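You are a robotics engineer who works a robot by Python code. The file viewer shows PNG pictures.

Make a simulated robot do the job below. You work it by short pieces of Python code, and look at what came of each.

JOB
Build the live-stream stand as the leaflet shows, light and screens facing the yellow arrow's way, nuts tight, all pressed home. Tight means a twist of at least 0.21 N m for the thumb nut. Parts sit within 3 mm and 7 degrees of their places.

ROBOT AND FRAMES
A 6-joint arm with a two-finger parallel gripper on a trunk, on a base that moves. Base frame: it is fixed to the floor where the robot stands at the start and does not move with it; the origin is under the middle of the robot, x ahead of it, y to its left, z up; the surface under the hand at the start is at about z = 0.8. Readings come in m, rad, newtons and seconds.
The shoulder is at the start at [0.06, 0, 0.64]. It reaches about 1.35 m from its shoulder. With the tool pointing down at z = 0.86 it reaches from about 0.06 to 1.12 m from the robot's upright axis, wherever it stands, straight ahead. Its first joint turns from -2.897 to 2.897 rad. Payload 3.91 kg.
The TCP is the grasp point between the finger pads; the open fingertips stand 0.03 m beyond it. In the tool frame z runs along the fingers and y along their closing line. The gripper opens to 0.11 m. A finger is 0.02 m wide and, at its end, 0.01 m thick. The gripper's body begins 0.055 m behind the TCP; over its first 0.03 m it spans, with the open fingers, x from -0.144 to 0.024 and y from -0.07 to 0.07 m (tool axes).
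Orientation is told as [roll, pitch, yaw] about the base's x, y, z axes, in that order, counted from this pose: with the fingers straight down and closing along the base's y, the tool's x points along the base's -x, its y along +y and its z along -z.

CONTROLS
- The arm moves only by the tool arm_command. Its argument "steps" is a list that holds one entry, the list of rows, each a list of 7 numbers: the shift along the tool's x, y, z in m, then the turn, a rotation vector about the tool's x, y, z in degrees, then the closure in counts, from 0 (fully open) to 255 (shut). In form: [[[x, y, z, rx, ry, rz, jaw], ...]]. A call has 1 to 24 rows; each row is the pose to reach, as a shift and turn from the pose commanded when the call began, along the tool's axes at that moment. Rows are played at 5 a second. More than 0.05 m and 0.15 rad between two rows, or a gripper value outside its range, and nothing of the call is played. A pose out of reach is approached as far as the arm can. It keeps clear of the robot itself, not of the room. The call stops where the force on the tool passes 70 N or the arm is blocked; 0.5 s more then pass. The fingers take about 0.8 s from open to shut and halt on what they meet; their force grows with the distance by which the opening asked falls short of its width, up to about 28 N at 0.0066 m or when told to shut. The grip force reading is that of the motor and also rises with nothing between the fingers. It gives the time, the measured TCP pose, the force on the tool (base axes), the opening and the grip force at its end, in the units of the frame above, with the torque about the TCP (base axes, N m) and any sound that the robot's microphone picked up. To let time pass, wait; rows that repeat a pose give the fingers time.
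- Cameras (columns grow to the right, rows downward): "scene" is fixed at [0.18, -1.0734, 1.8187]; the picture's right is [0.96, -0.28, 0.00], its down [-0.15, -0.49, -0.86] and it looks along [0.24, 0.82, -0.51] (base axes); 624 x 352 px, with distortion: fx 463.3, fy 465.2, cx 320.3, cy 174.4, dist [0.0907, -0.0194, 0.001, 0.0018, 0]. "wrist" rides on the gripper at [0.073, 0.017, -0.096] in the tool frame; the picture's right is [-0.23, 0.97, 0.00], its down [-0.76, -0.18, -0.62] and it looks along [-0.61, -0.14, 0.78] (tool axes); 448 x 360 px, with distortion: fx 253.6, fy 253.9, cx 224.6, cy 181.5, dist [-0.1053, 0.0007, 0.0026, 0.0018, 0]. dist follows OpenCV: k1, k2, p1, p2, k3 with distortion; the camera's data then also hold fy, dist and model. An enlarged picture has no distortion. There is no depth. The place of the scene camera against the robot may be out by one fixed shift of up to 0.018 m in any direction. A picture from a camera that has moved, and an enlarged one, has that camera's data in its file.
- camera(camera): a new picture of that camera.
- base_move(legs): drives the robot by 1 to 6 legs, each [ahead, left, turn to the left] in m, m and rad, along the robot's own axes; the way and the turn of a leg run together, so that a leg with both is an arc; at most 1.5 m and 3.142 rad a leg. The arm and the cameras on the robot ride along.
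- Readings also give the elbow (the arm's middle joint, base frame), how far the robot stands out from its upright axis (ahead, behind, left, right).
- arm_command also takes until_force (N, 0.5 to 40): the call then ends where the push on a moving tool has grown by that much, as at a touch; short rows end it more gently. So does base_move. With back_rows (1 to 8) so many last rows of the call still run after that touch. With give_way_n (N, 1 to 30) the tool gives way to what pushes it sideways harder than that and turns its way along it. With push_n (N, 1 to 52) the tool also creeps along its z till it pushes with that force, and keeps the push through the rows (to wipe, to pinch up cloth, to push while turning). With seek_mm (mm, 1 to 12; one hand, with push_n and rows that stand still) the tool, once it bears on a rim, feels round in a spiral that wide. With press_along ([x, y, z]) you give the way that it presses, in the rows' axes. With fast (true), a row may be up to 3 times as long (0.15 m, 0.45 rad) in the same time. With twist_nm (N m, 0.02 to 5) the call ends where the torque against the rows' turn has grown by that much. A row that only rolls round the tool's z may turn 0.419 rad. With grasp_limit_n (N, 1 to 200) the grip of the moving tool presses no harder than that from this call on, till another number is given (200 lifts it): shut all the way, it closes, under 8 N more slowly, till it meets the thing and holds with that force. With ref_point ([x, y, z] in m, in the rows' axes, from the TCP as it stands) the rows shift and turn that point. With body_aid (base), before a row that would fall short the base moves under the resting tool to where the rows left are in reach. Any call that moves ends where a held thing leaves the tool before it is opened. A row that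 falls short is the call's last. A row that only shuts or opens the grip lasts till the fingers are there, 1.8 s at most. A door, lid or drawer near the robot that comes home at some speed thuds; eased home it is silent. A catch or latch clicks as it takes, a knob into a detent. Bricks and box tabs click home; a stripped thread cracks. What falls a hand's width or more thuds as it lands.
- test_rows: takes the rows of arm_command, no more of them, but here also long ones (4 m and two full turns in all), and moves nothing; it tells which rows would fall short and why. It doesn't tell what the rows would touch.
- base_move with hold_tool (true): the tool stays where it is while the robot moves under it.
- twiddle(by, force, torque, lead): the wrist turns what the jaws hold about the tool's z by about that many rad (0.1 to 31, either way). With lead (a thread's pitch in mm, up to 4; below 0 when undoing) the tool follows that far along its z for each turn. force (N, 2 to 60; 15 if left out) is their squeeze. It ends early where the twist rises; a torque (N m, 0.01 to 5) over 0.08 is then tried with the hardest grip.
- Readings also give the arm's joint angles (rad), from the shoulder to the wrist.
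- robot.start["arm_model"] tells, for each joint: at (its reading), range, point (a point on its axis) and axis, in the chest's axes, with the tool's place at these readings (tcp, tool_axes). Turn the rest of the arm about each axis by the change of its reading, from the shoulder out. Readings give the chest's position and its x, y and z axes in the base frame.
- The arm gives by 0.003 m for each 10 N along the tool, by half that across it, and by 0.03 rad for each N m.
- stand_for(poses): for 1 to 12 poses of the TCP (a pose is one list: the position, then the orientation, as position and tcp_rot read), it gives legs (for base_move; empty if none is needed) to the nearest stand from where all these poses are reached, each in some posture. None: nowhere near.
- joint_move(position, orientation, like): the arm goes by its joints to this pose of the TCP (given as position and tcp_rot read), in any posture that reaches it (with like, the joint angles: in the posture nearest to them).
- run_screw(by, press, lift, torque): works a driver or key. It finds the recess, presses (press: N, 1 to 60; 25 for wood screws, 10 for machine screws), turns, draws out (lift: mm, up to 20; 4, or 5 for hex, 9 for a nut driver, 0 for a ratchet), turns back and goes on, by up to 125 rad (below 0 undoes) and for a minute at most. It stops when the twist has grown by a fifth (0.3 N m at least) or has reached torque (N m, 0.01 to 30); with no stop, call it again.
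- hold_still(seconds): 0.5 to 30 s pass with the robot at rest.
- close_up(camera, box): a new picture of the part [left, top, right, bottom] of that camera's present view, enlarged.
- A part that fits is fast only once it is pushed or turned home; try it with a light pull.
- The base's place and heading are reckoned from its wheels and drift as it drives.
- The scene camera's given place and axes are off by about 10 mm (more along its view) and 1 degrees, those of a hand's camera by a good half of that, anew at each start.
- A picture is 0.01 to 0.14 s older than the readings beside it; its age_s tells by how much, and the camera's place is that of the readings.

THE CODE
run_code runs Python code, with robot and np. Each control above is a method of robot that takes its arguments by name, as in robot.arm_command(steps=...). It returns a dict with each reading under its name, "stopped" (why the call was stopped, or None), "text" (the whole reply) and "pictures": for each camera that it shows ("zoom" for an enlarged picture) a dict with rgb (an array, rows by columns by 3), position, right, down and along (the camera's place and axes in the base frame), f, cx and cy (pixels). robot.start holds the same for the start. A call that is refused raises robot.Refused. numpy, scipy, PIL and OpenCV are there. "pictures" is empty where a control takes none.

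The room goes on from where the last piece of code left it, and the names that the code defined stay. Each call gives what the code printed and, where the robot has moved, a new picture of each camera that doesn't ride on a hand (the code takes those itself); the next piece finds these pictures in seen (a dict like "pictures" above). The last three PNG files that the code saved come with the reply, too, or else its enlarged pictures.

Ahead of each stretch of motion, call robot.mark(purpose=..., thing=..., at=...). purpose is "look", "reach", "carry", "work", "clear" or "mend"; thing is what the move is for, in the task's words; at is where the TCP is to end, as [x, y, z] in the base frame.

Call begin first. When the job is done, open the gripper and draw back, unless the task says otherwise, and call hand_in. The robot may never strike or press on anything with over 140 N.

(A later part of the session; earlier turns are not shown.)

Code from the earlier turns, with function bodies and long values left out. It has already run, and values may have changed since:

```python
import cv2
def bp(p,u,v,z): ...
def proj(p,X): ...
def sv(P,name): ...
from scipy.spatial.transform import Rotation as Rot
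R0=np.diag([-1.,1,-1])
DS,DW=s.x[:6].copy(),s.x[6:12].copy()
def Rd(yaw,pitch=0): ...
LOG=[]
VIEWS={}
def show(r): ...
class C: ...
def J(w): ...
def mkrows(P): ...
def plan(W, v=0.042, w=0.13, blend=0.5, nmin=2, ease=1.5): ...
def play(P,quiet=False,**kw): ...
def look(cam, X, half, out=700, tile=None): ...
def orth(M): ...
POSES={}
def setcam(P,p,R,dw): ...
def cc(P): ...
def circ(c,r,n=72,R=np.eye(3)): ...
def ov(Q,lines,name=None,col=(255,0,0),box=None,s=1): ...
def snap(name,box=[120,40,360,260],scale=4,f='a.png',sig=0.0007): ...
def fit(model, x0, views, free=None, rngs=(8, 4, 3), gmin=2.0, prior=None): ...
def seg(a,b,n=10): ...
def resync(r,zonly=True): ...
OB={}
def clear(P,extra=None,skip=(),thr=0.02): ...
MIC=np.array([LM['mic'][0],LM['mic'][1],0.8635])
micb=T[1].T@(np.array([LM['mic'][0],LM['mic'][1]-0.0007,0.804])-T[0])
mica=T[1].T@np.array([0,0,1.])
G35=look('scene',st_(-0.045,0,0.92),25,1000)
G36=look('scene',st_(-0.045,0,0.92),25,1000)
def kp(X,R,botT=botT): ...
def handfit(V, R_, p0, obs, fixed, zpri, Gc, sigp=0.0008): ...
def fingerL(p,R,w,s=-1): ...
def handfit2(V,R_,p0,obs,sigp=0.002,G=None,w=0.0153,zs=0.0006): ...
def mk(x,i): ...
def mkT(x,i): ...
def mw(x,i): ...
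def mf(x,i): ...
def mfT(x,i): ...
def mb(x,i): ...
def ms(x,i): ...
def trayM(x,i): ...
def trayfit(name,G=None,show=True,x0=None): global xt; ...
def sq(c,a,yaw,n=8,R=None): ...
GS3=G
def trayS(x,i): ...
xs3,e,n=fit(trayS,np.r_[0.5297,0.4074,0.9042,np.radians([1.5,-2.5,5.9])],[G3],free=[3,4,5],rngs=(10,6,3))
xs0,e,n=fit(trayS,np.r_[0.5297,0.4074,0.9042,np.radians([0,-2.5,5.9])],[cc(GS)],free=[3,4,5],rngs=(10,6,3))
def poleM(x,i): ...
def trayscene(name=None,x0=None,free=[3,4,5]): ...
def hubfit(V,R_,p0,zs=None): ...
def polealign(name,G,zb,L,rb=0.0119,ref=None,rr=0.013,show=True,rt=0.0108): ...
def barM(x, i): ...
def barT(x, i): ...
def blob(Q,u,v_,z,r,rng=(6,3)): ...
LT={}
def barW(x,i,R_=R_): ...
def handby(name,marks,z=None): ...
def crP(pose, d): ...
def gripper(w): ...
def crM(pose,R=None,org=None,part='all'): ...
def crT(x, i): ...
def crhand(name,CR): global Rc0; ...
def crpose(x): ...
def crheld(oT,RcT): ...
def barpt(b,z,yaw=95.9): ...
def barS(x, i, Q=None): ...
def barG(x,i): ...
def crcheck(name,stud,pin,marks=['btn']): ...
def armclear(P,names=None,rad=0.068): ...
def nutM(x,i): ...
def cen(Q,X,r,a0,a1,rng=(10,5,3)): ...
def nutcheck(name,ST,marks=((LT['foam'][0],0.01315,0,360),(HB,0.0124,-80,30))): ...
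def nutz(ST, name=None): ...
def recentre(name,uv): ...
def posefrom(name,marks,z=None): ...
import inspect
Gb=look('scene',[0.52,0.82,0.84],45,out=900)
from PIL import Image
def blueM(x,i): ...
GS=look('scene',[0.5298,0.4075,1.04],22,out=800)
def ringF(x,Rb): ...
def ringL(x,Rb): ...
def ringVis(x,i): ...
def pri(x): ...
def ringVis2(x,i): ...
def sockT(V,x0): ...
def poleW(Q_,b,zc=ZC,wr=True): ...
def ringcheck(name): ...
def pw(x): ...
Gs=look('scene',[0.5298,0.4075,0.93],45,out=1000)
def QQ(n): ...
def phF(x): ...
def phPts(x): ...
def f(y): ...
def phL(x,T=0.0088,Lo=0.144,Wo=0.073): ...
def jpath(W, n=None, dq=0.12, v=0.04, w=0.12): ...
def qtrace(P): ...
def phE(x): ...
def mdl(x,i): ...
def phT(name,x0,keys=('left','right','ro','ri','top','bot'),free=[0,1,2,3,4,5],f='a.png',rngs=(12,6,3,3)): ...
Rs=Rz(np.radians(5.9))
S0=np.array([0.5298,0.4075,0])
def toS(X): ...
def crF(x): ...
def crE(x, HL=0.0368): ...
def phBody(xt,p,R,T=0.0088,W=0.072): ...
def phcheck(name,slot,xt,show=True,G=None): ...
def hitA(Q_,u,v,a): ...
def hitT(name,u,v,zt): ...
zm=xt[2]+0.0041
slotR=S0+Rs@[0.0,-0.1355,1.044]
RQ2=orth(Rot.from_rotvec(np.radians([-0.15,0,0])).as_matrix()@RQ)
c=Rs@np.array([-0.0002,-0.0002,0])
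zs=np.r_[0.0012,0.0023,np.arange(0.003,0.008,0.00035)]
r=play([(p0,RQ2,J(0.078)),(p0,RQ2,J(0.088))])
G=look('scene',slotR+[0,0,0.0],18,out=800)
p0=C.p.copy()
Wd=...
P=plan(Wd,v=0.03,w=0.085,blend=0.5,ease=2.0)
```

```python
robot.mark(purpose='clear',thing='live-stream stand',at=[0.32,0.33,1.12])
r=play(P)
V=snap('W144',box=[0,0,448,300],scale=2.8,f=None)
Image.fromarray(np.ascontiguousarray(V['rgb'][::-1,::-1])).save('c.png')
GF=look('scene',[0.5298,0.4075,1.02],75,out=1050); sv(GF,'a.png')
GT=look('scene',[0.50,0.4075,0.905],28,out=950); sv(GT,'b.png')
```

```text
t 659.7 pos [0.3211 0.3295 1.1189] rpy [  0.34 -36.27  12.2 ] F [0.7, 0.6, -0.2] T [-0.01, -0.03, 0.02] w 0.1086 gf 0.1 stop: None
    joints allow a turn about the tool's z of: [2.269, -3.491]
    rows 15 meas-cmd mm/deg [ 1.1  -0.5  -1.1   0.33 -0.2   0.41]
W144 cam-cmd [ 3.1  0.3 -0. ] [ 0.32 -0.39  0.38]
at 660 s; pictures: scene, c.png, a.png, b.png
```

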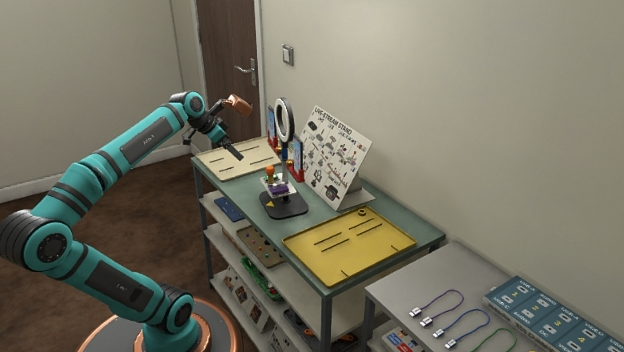

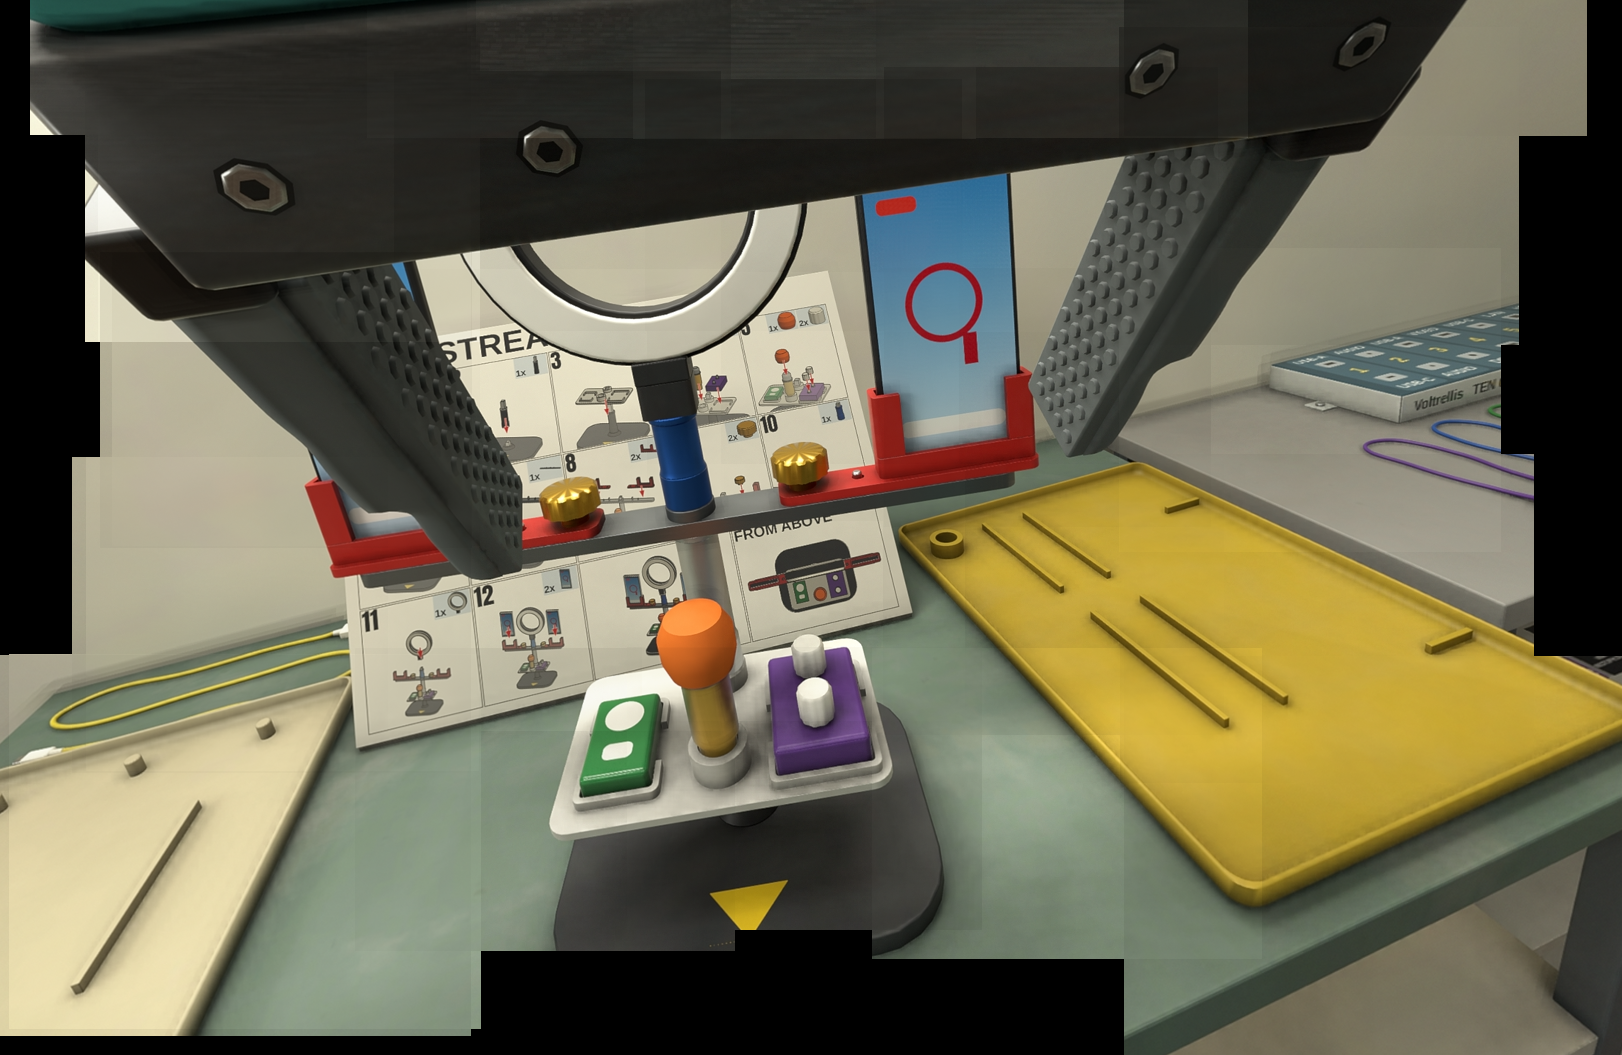

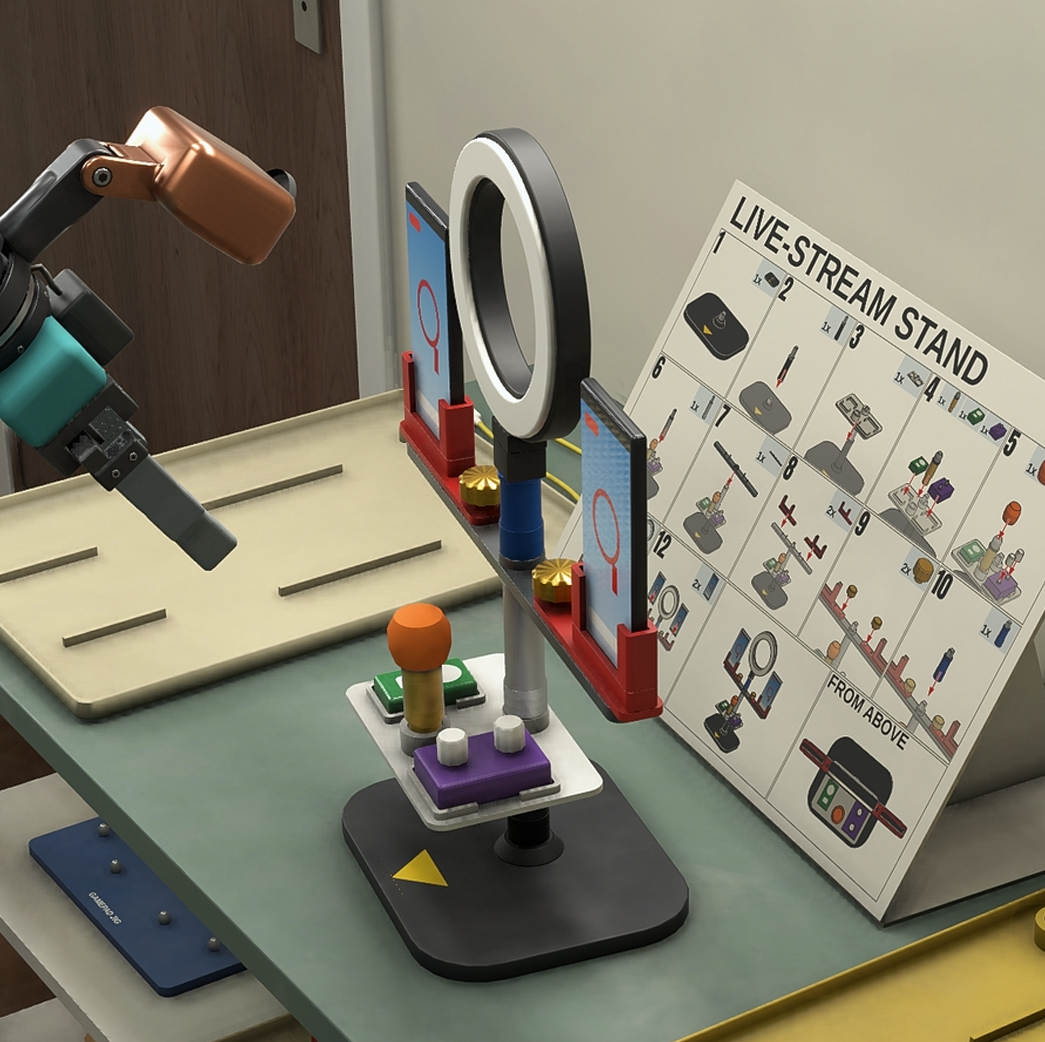

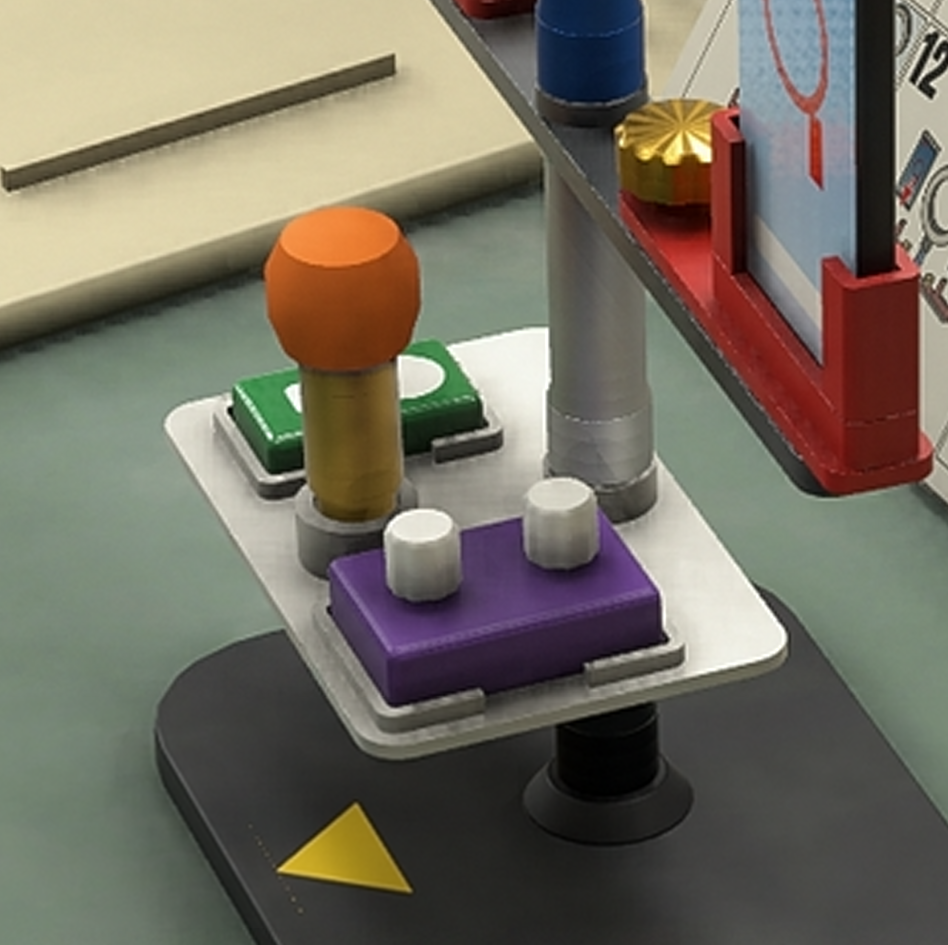

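```python
GS2=look('scene',[0.5298,0.4075,1.04],22,out=800)
Gs2=look('scene',[0.5298,0.4075,0.93],45,out=1000)
def shift(A,B,X,h=28):
    ua=proj(cc(A),X)[0]; ub=proj(cc(B),X)[0]
    a=cv2.getRectSubPix(cv2.cvtColor(A['rgb'],cv2.COLOR_RGB2GRAY).astype(np.float32),(2*h,2*h),tuple(map(float,ua)))
    b=cv2.getRectSubPix(cv2.cvtColor(B['rgb'],cv2.COLOR_RGB2GRAY).astype(np.float32),(2*h+24,2*h+24),tuple(map(float,ub)))
    a=cv2.resize(a,None,fx=4,fy=4,interpolation=cv2.INTER_CUBIC); b=cv2.resize(b,None,fx=4,fy=4,interpolation=cv2.INTER_CUBIC)
    m=cv2.matchTemplate(b,a,cv2.TM_CCOEFF_NORMED); _,mx,_,l=cv2.minMaxLoc(m)
    s=np.linalg.norm(proj(cc(A),np.array(X)+0.001*cc(A)['right'])[0]-ua)
    return np.round((np.array(l)-48)/4/s,2),round(mx,2)
for nm,X in (('hub',[0.5298,0.4075-0.012,0.999]),('blue step',[0.5298,0.396,1.018]),('nutL',[0.5238,0.4648,1.016]),('crL outer foot',S0+Rs@[-0.012,0.178,1.0]),('nutR',[0.530,0.35,1.018])):
    print(nm,shift(GS,GS2,X))
for nm,X in (('crR end',S0+Rs@[0.0,-0.178,1.0]),('foam',S0+Rs@[-0.058,0,0.972]),('grey foot',[0.5298,0.396,0.905]),('black foot',[0.5298,0.39,0.82]),('knob',S0+Rs@[-0.055,-0.05,0.92]),('arrow',S0+Rs@[-0.09,0,0.812]),('tray corner',S0+Rs@[-0.08,-0.075,0.893])):
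    print(nm,shift(Gs,Gs2,X,h=22))
GA=look('scene',[0.70,0.36,0.87],18,out=800); sv(GA,'a.png')
GJ=look('scene',[0.5298,0.4075,0.86],16,out=800); sv(GJ,'b.png'); sv(GS2,'c.png')
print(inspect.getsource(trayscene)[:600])
```

```text
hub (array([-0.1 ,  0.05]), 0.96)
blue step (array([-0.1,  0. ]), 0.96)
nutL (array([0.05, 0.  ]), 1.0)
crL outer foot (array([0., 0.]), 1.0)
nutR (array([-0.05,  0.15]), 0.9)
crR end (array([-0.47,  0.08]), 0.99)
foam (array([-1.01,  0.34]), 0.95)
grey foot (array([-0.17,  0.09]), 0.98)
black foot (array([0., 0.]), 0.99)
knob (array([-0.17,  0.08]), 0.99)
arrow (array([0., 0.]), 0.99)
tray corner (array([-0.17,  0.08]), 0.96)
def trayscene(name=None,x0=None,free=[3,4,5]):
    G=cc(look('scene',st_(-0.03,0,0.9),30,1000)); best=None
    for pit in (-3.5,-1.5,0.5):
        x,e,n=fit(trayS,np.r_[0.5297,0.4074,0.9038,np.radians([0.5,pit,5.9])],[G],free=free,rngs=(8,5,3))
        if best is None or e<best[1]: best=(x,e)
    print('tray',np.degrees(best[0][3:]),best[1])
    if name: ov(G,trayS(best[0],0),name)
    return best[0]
at 660 s; pictures: a.png, b.png, c.png
```

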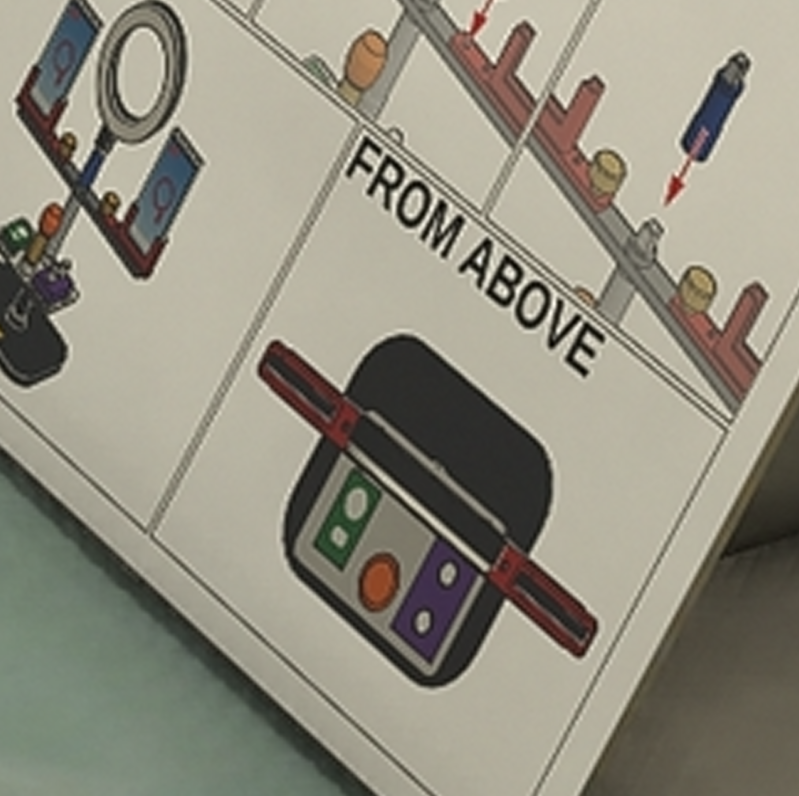

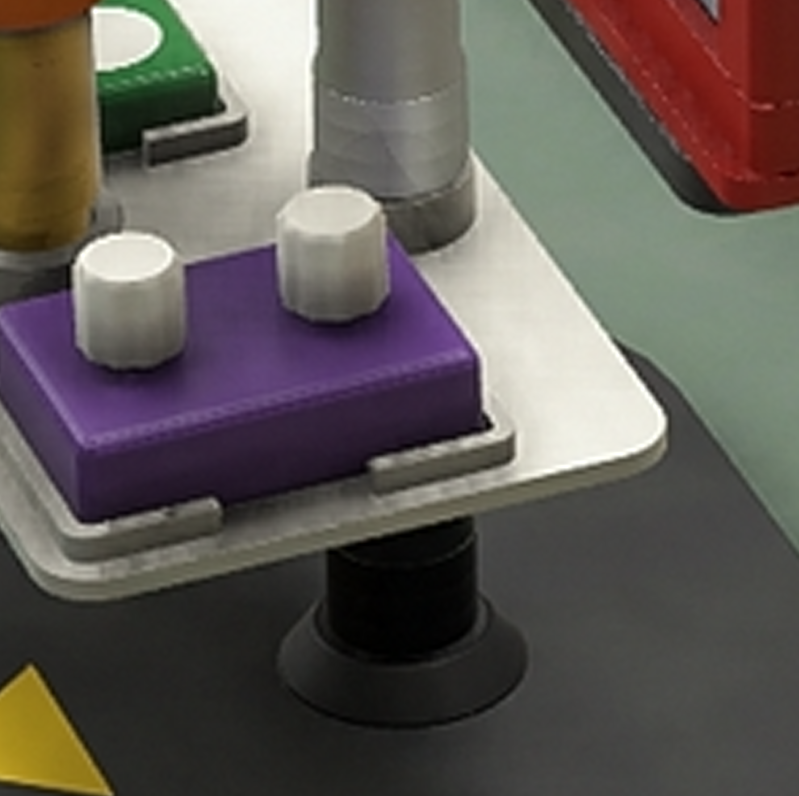

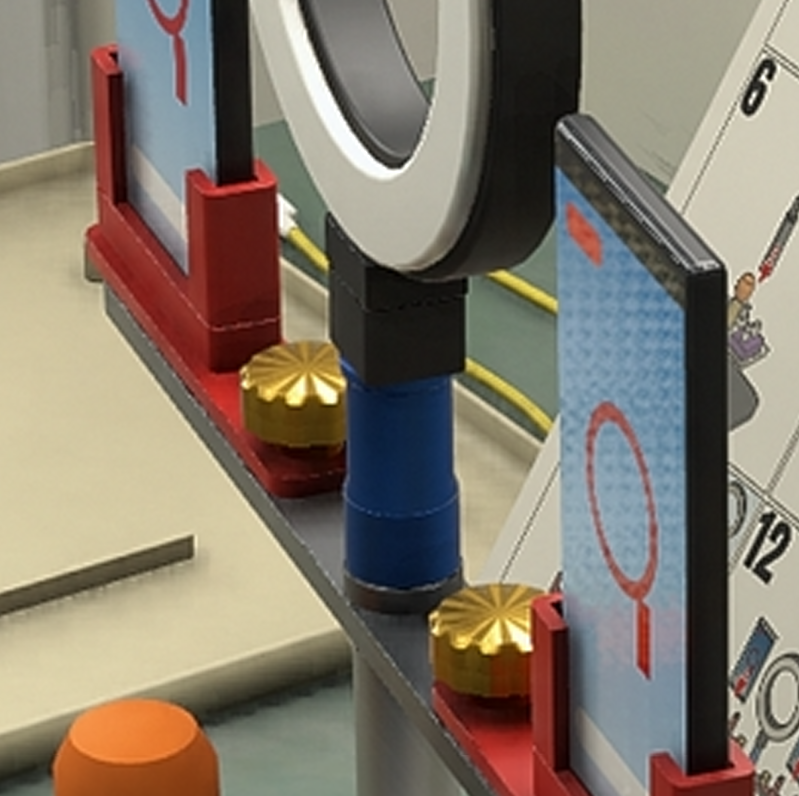

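```python
xt_=trayscene()
Gb2=look('scene',[0.52,0.82,0.84],45,out=900)
for nm,X in (('foam',S0+Rs@[-0.058,0,0.972]),('mic body',S0+Rs@[-0.058,-0.01,0.925]),('remote',S0+Rs@[-0.06,0.05,0.915]),('grey foot',[0.5298,0.396,0.905])):
    print(nm,shift(Gb,Gb2,X,h=22))
GM=look('scene',S0+Rs@[-0.058,0,0.94],13,out=800); GMc=cc(GM)
mc=S0+Rs@[-0.058,0,0]
ov(GMc,[seg(mc+[0,0,0.90],mc+[0,0,0.98],2),circ(mc+[0,0,0.9757],0.0125),circ(mc+[0,0,0.912],0.0135)],'a.png',col=(0,255,0))
Q=QQ('W144'); Vm=look('wrist',mc+[0,0,0.94],36,out=800); v=POSES['W144']; Qm=setcam(Vm,v['p'],v['R'],DW)
im=ov(Qm,[seg(mc+[0,0,0.90],mc+[0,0,0.98],2),circ(mc+[0,0,0.9757],0.0125),circ(mc+[0,0,0.912],0.0135)],None,col=(0,255,0)); Image.fromarray(np.ascontiguousarray(im[::-1,::-1])).save('b.png')
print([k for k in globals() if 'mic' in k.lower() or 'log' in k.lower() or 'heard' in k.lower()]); print(LT); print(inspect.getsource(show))
```

```text
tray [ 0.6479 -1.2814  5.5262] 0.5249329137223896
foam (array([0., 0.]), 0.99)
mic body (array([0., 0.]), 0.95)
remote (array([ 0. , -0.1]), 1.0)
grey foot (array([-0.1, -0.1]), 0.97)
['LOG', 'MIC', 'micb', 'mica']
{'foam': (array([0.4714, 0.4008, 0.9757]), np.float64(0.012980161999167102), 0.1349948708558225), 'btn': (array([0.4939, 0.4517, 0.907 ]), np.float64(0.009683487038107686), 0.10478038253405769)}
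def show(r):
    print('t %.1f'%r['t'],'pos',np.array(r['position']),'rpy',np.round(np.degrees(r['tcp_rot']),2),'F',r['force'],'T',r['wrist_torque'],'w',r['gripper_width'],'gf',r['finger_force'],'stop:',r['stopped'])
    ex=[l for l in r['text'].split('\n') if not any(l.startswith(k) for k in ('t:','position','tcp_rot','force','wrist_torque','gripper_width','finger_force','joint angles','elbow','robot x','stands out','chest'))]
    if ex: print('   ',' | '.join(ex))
at 660 s; pictures: a.png, b.png
```

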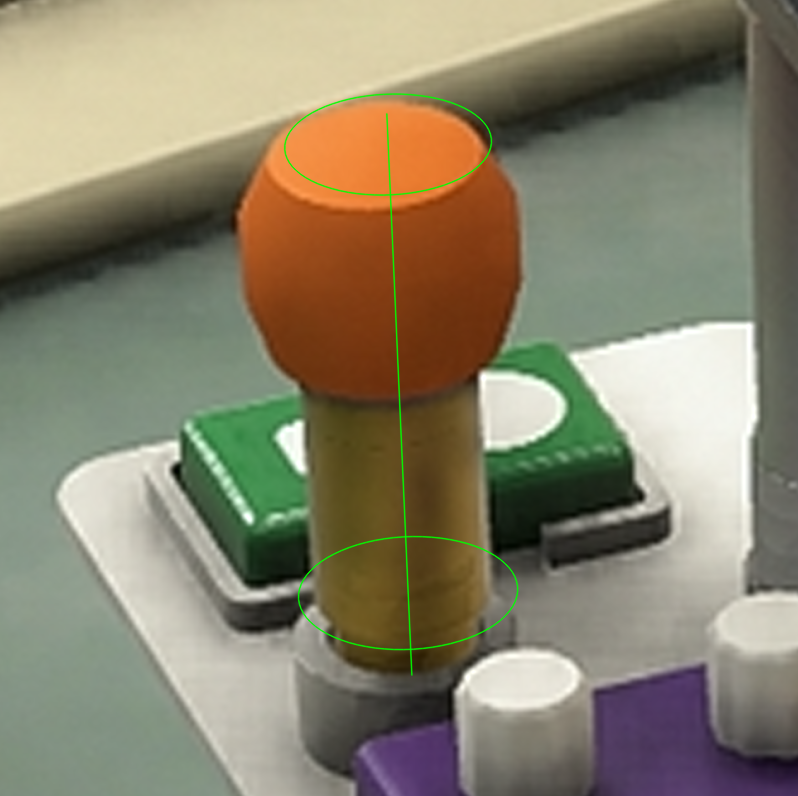

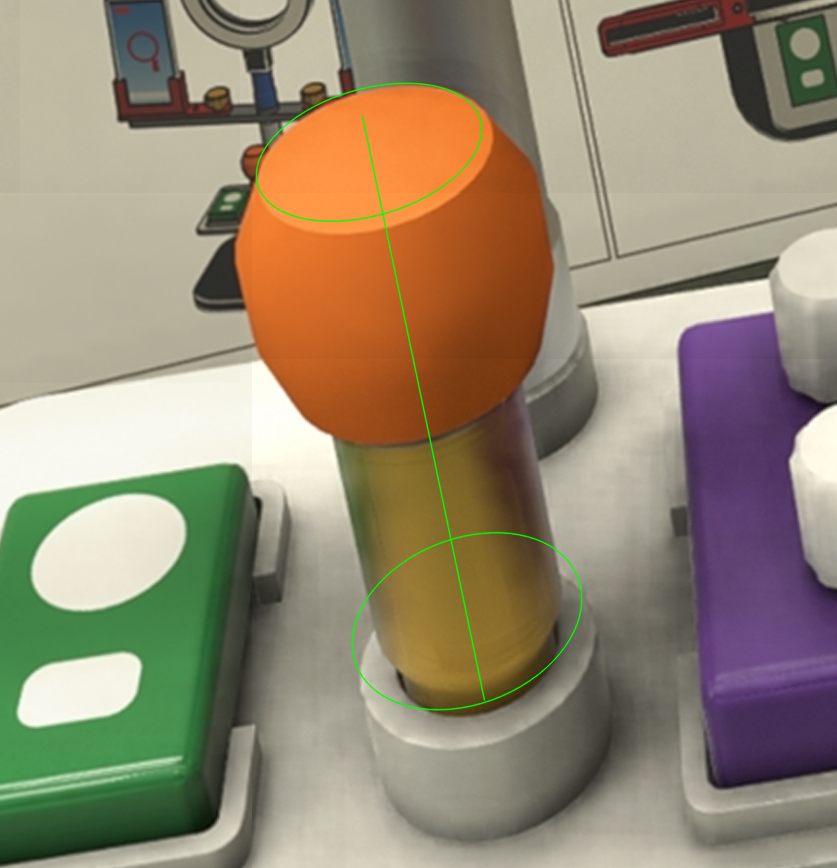

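```python
print(type(LOG),len(LOG))
try: print(LOG[0] if isinstance(LOG,list) else list(LOG)[:5])
except Exception as e: print(e)
print(MIC,micb,mica)
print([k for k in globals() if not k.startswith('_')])
```

```text
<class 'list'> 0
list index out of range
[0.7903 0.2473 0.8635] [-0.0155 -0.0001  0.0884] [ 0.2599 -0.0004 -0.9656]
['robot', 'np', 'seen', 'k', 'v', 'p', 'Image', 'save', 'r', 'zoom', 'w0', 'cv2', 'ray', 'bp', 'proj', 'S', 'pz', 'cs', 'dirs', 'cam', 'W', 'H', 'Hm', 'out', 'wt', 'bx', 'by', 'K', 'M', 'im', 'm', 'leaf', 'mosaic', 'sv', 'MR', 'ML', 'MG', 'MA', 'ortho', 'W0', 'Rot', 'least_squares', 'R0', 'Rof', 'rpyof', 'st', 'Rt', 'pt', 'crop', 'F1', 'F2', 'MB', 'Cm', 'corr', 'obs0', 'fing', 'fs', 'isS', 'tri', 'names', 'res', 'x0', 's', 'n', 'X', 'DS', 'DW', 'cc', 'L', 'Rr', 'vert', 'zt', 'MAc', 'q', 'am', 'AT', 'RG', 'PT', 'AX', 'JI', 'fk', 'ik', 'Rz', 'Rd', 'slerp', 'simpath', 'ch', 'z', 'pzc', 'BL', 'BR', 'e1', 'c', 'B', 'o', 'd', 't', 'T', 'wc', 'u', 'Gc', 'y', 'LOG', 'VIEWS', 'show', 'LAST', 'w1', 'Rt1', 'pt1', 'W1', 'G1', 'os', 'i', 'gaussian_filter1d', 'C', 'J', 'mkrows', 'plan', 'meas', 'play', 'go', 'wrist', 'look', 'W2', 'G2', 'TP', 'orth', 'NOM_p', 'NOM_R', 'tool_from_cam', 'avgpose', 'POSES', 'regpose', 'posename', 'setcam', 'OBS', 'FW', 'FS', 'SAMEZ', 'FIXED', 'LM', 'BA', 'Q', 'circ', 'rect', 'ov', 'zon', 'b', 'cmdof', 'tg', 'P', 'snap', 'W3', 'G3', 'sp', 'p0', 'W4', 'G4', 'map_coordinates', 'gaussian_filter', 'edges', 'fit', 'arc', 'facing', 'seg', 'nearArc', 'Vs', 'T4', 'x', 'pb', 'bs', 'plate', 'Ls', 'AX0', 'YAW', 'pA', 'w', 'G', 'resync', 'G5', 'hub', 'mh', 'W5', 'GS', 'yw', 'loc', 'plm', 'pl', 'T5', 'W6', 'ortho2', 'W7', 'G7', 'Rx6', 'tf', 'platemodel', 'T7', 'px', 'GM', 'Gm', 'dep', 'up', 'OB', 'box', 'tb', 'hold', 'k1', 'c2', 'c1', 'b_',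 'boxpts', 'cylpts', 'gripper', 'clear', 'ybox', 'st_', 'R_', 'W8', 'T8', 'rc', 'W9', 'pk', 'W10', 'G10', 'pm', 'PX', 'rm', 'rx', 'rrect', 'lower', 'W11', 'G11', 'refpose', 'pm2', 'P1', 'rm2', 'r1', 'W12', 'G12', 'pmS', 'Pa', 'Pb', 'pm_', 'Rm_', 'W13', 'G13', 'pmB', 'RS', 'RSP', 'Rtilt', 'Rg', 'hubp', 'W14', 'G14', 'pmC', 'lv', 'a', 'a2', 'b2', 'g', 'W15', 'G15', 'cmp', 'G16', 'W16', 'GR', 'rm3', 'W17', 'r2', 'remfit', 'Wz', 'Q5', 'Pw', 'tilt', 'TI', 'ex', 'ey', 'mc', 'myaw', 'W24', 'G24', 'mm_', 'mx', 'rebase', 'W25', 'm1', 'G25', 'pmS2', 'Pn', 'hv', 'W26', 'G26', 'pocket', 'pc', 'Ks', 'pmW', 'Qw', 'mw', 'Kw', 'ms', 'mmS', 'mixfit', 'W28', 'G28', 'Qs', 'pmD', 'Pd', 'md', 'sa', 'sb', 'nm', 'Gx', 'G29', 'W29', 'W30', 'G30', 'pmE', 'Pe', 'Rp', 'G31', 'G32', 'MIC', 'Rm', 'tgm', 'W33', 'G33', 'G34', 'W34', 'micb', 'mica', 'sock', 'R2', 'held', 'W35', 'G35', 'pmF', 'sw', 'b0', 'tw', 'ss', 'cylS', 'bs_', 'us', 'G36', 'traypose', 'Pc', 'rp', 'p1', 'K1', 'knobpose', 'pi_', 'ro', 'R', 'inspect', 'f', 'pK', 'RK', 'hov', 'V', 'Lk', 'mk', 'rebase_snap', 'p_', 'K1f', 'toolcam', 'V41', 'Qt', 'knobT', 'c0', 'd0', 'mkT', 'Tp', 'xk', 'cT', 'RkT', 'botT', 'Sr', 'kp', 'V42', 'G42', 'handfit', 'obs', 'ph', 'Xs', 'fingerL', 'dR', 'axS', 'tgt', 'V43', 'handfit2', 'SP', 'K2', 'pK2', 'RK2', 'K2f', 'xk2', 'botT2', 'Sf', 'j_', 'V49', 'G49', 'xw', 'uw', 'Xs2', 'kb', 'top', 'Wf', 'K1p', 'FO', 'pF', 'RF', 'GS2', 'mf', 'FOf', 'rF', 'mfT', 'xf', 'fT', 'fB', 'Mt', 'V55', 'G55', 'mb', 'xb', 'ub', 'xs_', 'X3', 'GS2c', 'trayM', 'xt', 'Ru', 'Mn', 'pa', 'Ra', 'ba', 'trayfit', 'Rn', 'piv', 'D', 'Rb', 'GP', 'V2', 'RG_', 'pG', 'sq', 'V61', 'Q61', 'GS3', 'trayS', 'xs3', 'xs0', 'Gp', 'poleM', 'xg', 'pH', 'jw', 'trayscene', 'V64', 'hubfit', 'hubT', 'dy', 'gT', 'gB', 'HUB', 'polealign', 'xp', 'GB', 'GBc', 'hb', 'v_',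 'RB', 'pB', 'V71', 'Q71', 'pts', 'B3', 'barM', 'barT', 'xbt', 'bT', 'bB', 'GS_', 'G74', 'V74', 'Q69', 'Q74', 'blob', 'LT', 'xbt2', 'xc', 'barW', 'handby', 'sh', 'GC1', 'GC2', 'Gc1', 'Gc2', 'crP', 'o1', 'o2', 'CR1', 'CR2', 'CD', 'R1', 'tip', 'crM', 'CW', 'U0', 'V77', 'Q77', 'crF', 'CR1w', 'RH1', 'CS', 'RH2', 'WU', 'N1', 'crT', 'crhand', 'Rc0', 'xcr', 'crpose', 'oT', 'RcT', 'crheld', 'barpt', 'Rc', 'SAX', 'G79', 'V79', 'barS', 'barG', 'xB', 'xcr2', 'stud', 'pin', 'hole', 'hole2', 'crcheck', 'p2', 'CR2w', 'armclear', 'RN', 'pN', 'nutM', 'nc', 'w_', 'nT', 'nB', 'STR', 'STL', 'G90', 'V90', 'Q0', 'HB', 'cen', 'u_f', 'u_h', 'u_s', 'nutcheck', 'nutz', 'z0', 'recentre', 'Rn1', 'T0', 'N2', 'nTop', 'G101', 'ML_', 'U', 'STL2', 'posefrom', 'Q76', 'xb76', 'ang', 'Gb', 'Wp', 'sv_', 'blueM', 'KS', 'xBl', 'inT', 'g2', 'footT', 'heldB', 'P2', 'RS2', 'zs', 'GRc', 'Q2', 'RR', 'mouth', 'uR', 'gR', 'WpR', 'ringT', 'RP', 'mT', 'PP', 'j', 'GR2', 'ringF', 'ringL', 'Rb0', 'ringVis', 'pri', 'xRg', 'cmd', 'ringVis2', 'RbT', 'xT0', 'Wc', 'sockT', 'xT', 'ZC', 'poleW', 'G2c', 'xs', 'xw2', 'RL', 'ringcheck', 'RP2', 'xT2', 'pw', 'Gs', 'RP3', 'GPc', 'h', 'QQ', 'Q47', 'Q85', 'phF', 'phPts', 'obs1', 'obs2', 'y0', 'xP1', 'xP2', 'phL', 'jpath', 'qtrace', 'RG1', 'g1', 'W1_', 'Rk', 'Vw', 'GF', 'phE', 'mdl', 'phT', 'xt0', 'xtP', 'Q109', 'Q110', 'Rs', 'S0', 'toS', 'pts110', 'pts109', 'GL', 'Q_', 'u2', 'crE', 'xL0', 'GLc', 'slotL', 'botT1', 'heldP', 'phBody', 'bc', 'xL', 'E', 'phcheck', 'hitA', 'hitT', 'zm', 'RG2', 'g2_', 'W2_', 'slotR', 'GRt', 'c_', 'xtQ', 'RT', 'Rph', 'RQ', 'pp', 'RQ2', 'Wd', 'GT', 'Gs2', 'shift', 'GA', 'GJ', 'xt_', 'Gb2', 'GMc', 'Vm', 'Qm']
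at 660 s; pictures: none, as the robot has not moved
```

```python
Gnow=look('scene',[0.50,0.4075,0.92],32,out=1000)
def shift2(A,B,X,hmm=0.009):
    # both resampled to the same plane facing the camera; returns mm (right, down)
    out=[]
    for P_,pad in ((A,0),(B,0.003)):
        Pc_=cc(P_); n=int((hmm+pad)/0.0001); g=np.arange(-n,n)*0.0001; U_,V_=np.meshgrid(g,g)
        Xs_=np.array(X)+U_.reshape(-1,1)*Pc_['right']+V_.reshape(-1,1)*Pc_['down']; uv=proj(Pc_,Xs_).astype(np.float32)
        hh,ww=P_['rgb'].shape[:2]
        if uv.min()<0 or uv[:,0].max()>ww or uv[:,1].max()>hh: return None
        out.append(cv2.remap(P_['rgb'],uv[:,0].reshape(U_.shape),uv[:,1].reshape(U_.shape),cv2.INTER_CUBIC).astype(np.float32))
    m=cv2.matchTemplate(out[1],out[0],cv2.TM_CCOEFF_NORMED); _,mx,_,l=cv2.minMaxLoc(m); k=(out[1].shape[0]-out[0].shape[0])//2
    return (np.round((np.array(l)-k)*0.1,1).tolist(),round(mx,2))
GTc=cc(GT)
marks=dict(cornerFL=bp(GTc,172,425,0.895),cornerFR=bp(GTc,385,748,0.895),cornerBR=bp(GTc,780,650,0.895),foam=bp(GTc,330,232,0.9757),sock=bp(GTc,305,535,0.903),knobF=bp(GTc,422,528,0.928))
for k,X in marks.items(): print(k,toS(X))
for nm in ('G15','G25','G28','G30','G35','G36','G42','G49','G55','GS3','GS_','G74','G79','G90','G101','Gb','Gs'):
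    A=globals().get(nm)
    if isinstance(A,dict) and 'rgb' in A and np.linalg.norm(np.array(A['position'])-[0.18,-1.07,1.82])<0.05:
        print(nm,{k:shift2(A,Gnow,X) for k,X in marks.items()})
```

```text
cornerFL [-81.8  65.2 895. ]
cornerFR [-80.2 -82.8 895. ]
cornerBR [ 13.  -78.5 895. ]
foam [-61.7   0.4 975.7]
sock [-72.4  -5.1 903. ]
knobF [-59.7 -51.1 928. ]
G15 {'cornerFL': ([-3.1, 3.1], 0.66), 'cornerFR': ([-0.2, -0.3], 0.54), 'cornerBR': ([2.0, 3.1], 0.66), 'foam': ([-3.1, -1.8], 0.49), 'sock': ([-1.1, 3.1], 0.69), 'knobF': ([-3.1, -3.1], 0.54)}
G25 {'cornerFL': ([-0.4, -1.0], 0.99), 'cornerFR': ([0.1, 2.2], 0.98), 'cornerBR': ([0.0, 1.5], 0.99), 'foam': ([-3.1, -1.8], 0.49), 'sock': ([-0.6, 0.3], 0.82), 'knobF': ([-3.1, 3.1], 0.34)}
G28 {'cornerFL': ([-0.2, 0.3], 0.98), 'cornerFR': ([0.0, -3.1], 0.95), 'cornerBR': ([-0.2, -1.1], 0.98), 'foam': ([3.1, -1.8], 0.31), 'sock': ([0.1, -1.3], 0.84), 'knobF': ([3.1, -1.5], 0.07)}
G30 {'cornerFL': ([-2.7, 0.4], 0.98), 'cornerFR': ([3.1, -0.1], 0.92), 'cornerBR': ([3.0, 0.1], 0.96), 'foam': ([-3.1, -1.8], 0.49), 'sock': ([1.0, 0.3], 0.83), 'knobF': ([0.5, 3.1], 0.36)}
G35 {'cornerFL': ([-0.3, 1.0], 0.99), 'cornerFR': ([0.3, 1.4], 0.99), 'cornerBR': ([0.2, 0.4], 1.0), 'foam': ([3.1, -0.3], 0.32), 'sock': ([-0.2, 1.3], 0.93), 'knobF': ([-3.1, 3.1], 0.5)}
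G36 {'cornerFL': ([-0.6, 0.1], 0.99), 'cornerFR': ([0.3, 0.1], 0.98), 'cornerBR': ([0.1, 0.4], 1.0), 'foam': ([3.1, -1.8], 0.11), 'sock': ([-0.1, 0.1], 0.98), 'knobF': ([-3.1, 3.1], 0.59)}
G42 {'cornerFL': ([-0.8, -2.4], 0.99), 'cornerFR': ([0.7, -0.4], 0.99), 'cornerBR': ([0.4, 1.4], 0.99), 'foam': ([-0.1, -2.2], 0.43), 'sock': ([0.2, -1.4], 0.98), 'knobF': ([-3.1, 3.1], 0.56)}
G49 {'cornerFL': ([-0.5, 1.6], 0.97), 'cornerFR': ([1.6, -3.1], 0.64), 'cornerBR': ([0.4, -2.0], 0.96), 'foam': ([3.1, 3.1], 0.35), 'sock': ([0.4, -0.3], 0.91), 'knobF': ([-3.1, -3.1], 0.19)}
G55 {'cornerFL': ([-0.3, 1.3], 0.97), 'cornerFR': None, 'cornerBR': None, 'foam': ([3.1, -3.0], -0.19), 'sock': ([0.3, -2.3], 0.92), 'knobF': ([-0.4, -3.1], 0.62)}
GS3 {'cornerFL': ([-0.3, -1.7], 0.99), 'cornerFR': ([-0.3, -2.5], 0.98), 'cornerBR': ([-0.3, 0.4], 0.99), 'foam': ([3.1, -1.7], 0.57), 'sock': ([0.2, -2.0], 0.98), 'knobF': ([0.5, -2.2], 0.85)}
G74 {'cornerFL': None, 'cornerFR': None, 'cornerBR': None, 'foam': ([3.1, 3.1], 0.07), 'sock': None, 'knobF': None}
G79 {'cornerFL': None, 'cornerFR': None, 'cornerBR': None, 'foam': None, 'sock': None, 'knobF': None}
G90 {'cornerFL': None, 'cornerFR': None, 'cornerBR': None, 'foam': None, 'sock': None, 'knobF': None}
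G101 {'cornerFL': None, 'cornerFR': None, 'cornerBR': None, 'foam': None, 'sock': None, 'knobF': None}
Gb {'cornerFL': ([0.0, -0.1], 1.0), 'cornerFR': None, 'cornerBR': None, 'foam': ([-0.1, -0.1], 0.99), 'sock': ([-0.1, -0.1], 0.99), 'knobF': ([0.0, -0.1], 0.98)}
Gs {'cornerFL': ([-0.2, 0.1], 0.99), 'cornerFR': ([-0.2, 0.1], 0.97), 'cornerBR': ([-0.2, 0.0], 1.0), 'foam': ([-1.1, 0.1], 0.92), 'sock': ([-0.2, 0.1], 0.98), 'knobF': ([-0.3, 0.1], 0.96)}
at 660 s; pictures: 4406_zoom.png, 4408_zoom.png, 4409_zoom.png
```

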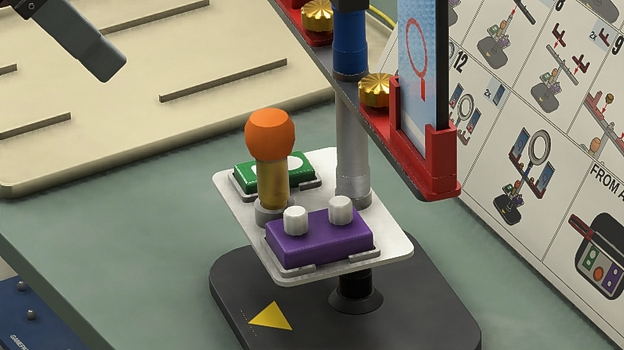

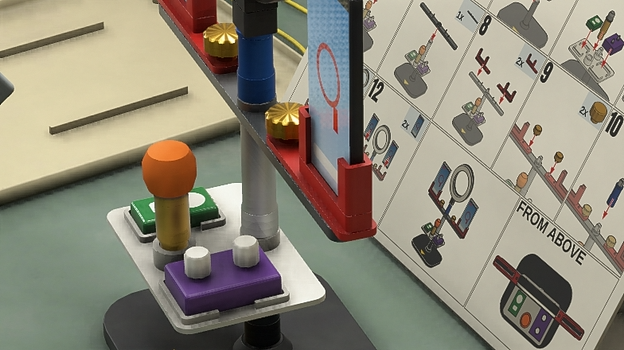

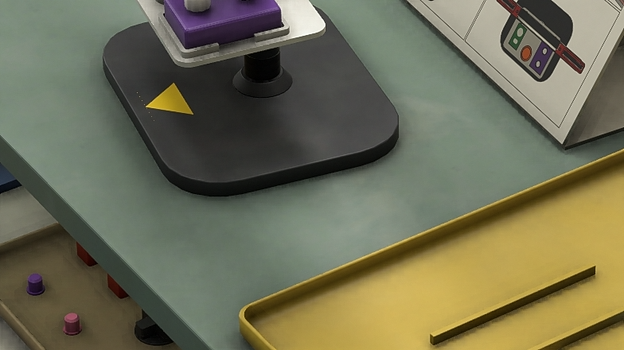

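```python
for k in VIEWS:
    if k in POSES and 60<=int(k[1:])<=116:
        Q_=QQ(k); h,w=Q_['rgb'].shape[:2]; vis=[n for n,X in marks.items() if (X-Q_['position'])@Q_['along']>0 and 0<proj(Q_,X)[0][0]<w and 0<proj(Q_,X)[0][1]<h]
        if vis: print(k,np.round(POSES[k]['p'],3),round(float(np.degrees(Rot.from_matrix(POSES[k]['R']@R0.T).as_euler('xyz')[2]))),vis)
print(np.degrees(xs3[3:]),np.degrees(xs0[3:]) if len(xs0)>5 else xs0)
for nm,A in (('G35',G35),('G36',G36),('GS3',GS3),('Gs',Gs),('now',Gnow)):
    Ac=cc(A); G=Ac; best=None
    for pit in (-3.5,-1.5,0.5):
        x,e,n=fit(trayS,np.r_[0.5297,0.4074,0.9038,np.radians([0.5,pit,5.9])],[Ac],free=[3,4,5],rngs=(8,5,3))
        if best is None or e<best[1]: best=(x,e)
    print(nm,np.round(np.degrees(best[0][3:]),2),round(best[1],2))
ov(cc(Gnow),trayS(best[0],0),'a.png',col=(0,255,0),box=[200,330,900,850],s=1.5)
```

```text
W60 [0.475 0.401 0.989] 8 ['cornerFL', 'cornerFR', 'cornerBR', 'foam', 'sock', 'knobF']
W62 [0.53  0.408 0.953] 6 ['cornerBR', 'foam']
W63 [0.531 0.407 0.934] 6 ['cornerBR', 'foam']
W64 [0.531 0.408 0.955] 6 ['cornerBR']
W65 [0.535 0.407 0.929] 6 ['cornerBR']
W66 [0.535 0.407 0.929] 6 ['cornerBR', 'foam']
W69 [0.527 0.407 1.044] 6 ['cornerFR', 'cornerBR', 'foam', 'knobF']
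W70 [0.528 0.406 1.021] 6 ['cornerBR', 'foam', 'knobF']
W74 [0.529 0.408 1.064] 96 ['cornerFL', 'cornerBR', 'foam', 'sock', 'knobF']
W75 [0.531 0.406 1.055] 96 ['cornerFL', 'cornerBR', 'foam', 'sock', 'knobF']
W76 [0.528 0.407 1.024] 96 ['cornerFL', 'cornerBR', 'foam', 'sock', 'knobF']
W79 [0.52  0.515 1.065] 96 ['cornerFL']
W80 [0.518 0.515 1.057] 96 ['cornerFL']
W81 [0.517 0.514 1.041] 96 ['cornerFL']
W84 [0.542 0.301 1.067] -84 ['cornerFR', 'cornerBR', 'sock', 'knobF']
W85 [0.54  0.3   1.057] -84 ['cornerFR', 'cornerBR', 'sock', 'knobF']
W86 [0.541 0.301 1.042] -84 ['cornerFR', 'cornerBR', 'sock', 'knobF']
W90 [0.534 0.351 1.056] 96 ['cornerFL', 'cornerFR', 'cornerBR', 'foam', 'sock', 'knobF']
W91 [0.535 0.351 1.05 ] 96 ['cornerFL', 'cornerFR', 'cornerBR', 'foam', 'sock', 'knobF']
W92 [0.536 0.35  1.043] 96 ['cornerFL', 'cornerFR', 'cornerBR', 'foam', 'sock', 'knobF']
W93 [0.535 0.351 1.043] 96 ['cornerFL', 'cornerFR', 'cornerBR', 'foam', 'sock', 'knobF']
W94 [0.535 0.349 1.042] -133 ['cornerFR', 'cornerBR', 'foam', 'sock', 'knobF']
W95 [0.534 0.349 1.039] -123 ['cornerFR', 'cornerBR', 'foam', 'sock', 'knobF']
W96 [0.536 0.348 1.039] -123 ['cornerFR', 'cornerBR', 'foam', 'sock', 'knobF']
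W97 [0.536 0.349 1.039] -132 ['cornerFR', 'cornerBR', 'foam', 'sock', 'knobF']
W101 [0.523 0.468 1.058] 96 ['cornerFL', 'foam', 'sock']
W102 [0.523 0.466 1.05 ] 96 ['cornerFL', 'foam', 'sock']
W103 [0.524 0.465 1.048] 96 ['cornerFL', 'foam', 'sock']
W104 [0.523 0.467 1.048] 96 ['cornerFL', 'foam', 'sock']
W105 [0.523 0.466 1.045] 96 ['cornerFL', 'foam', 'sock']
W106 [0.523 0.464 1.042] -110 ['cornerFL', 'cornerFR', 'cornerBR', 'foam', 'sock', 'knobF']
W107 [0.523 0.465 1.042] -110 ['cornerFL', 'cornerFR', 'cornerBR', 'foam', 'sock', 'knobF']
W108 [0.523 0.465 1.04 ] -31 ['cornerFL', 'cornerFR', 'cornerBR', 'foam', 'sock', 'knobF']
W109 [0.523 0.465 1.04 ] -31 ['cornerBR', 'sock']
W110 [0.523 0.465 1.041] -44 ['cornerFL', 'cornerBR', 'foam', 'sock', 'knobF']
W114 [0.531 0.406 1.105] 6 ['cornerBR']
W115 [0.529 0.407 1.084] 6 ['cornerBR']
[ 1.0703 -3.7734  5.367 ] [-0.2432 -3.0655  4.9318]
G35 [ 0.19 -0.05  5.79] 0.67
G36 [ 0.4  -1.28  5.56] 0.56
GS3 [ 0.96 -3.39  5.5 ] 0.78
Gs [ 0.57 -1.03  5.79] 0.48
now [ 0.61 -1.29  5.52] 0.51
at 660 s; pictures: a.png
```

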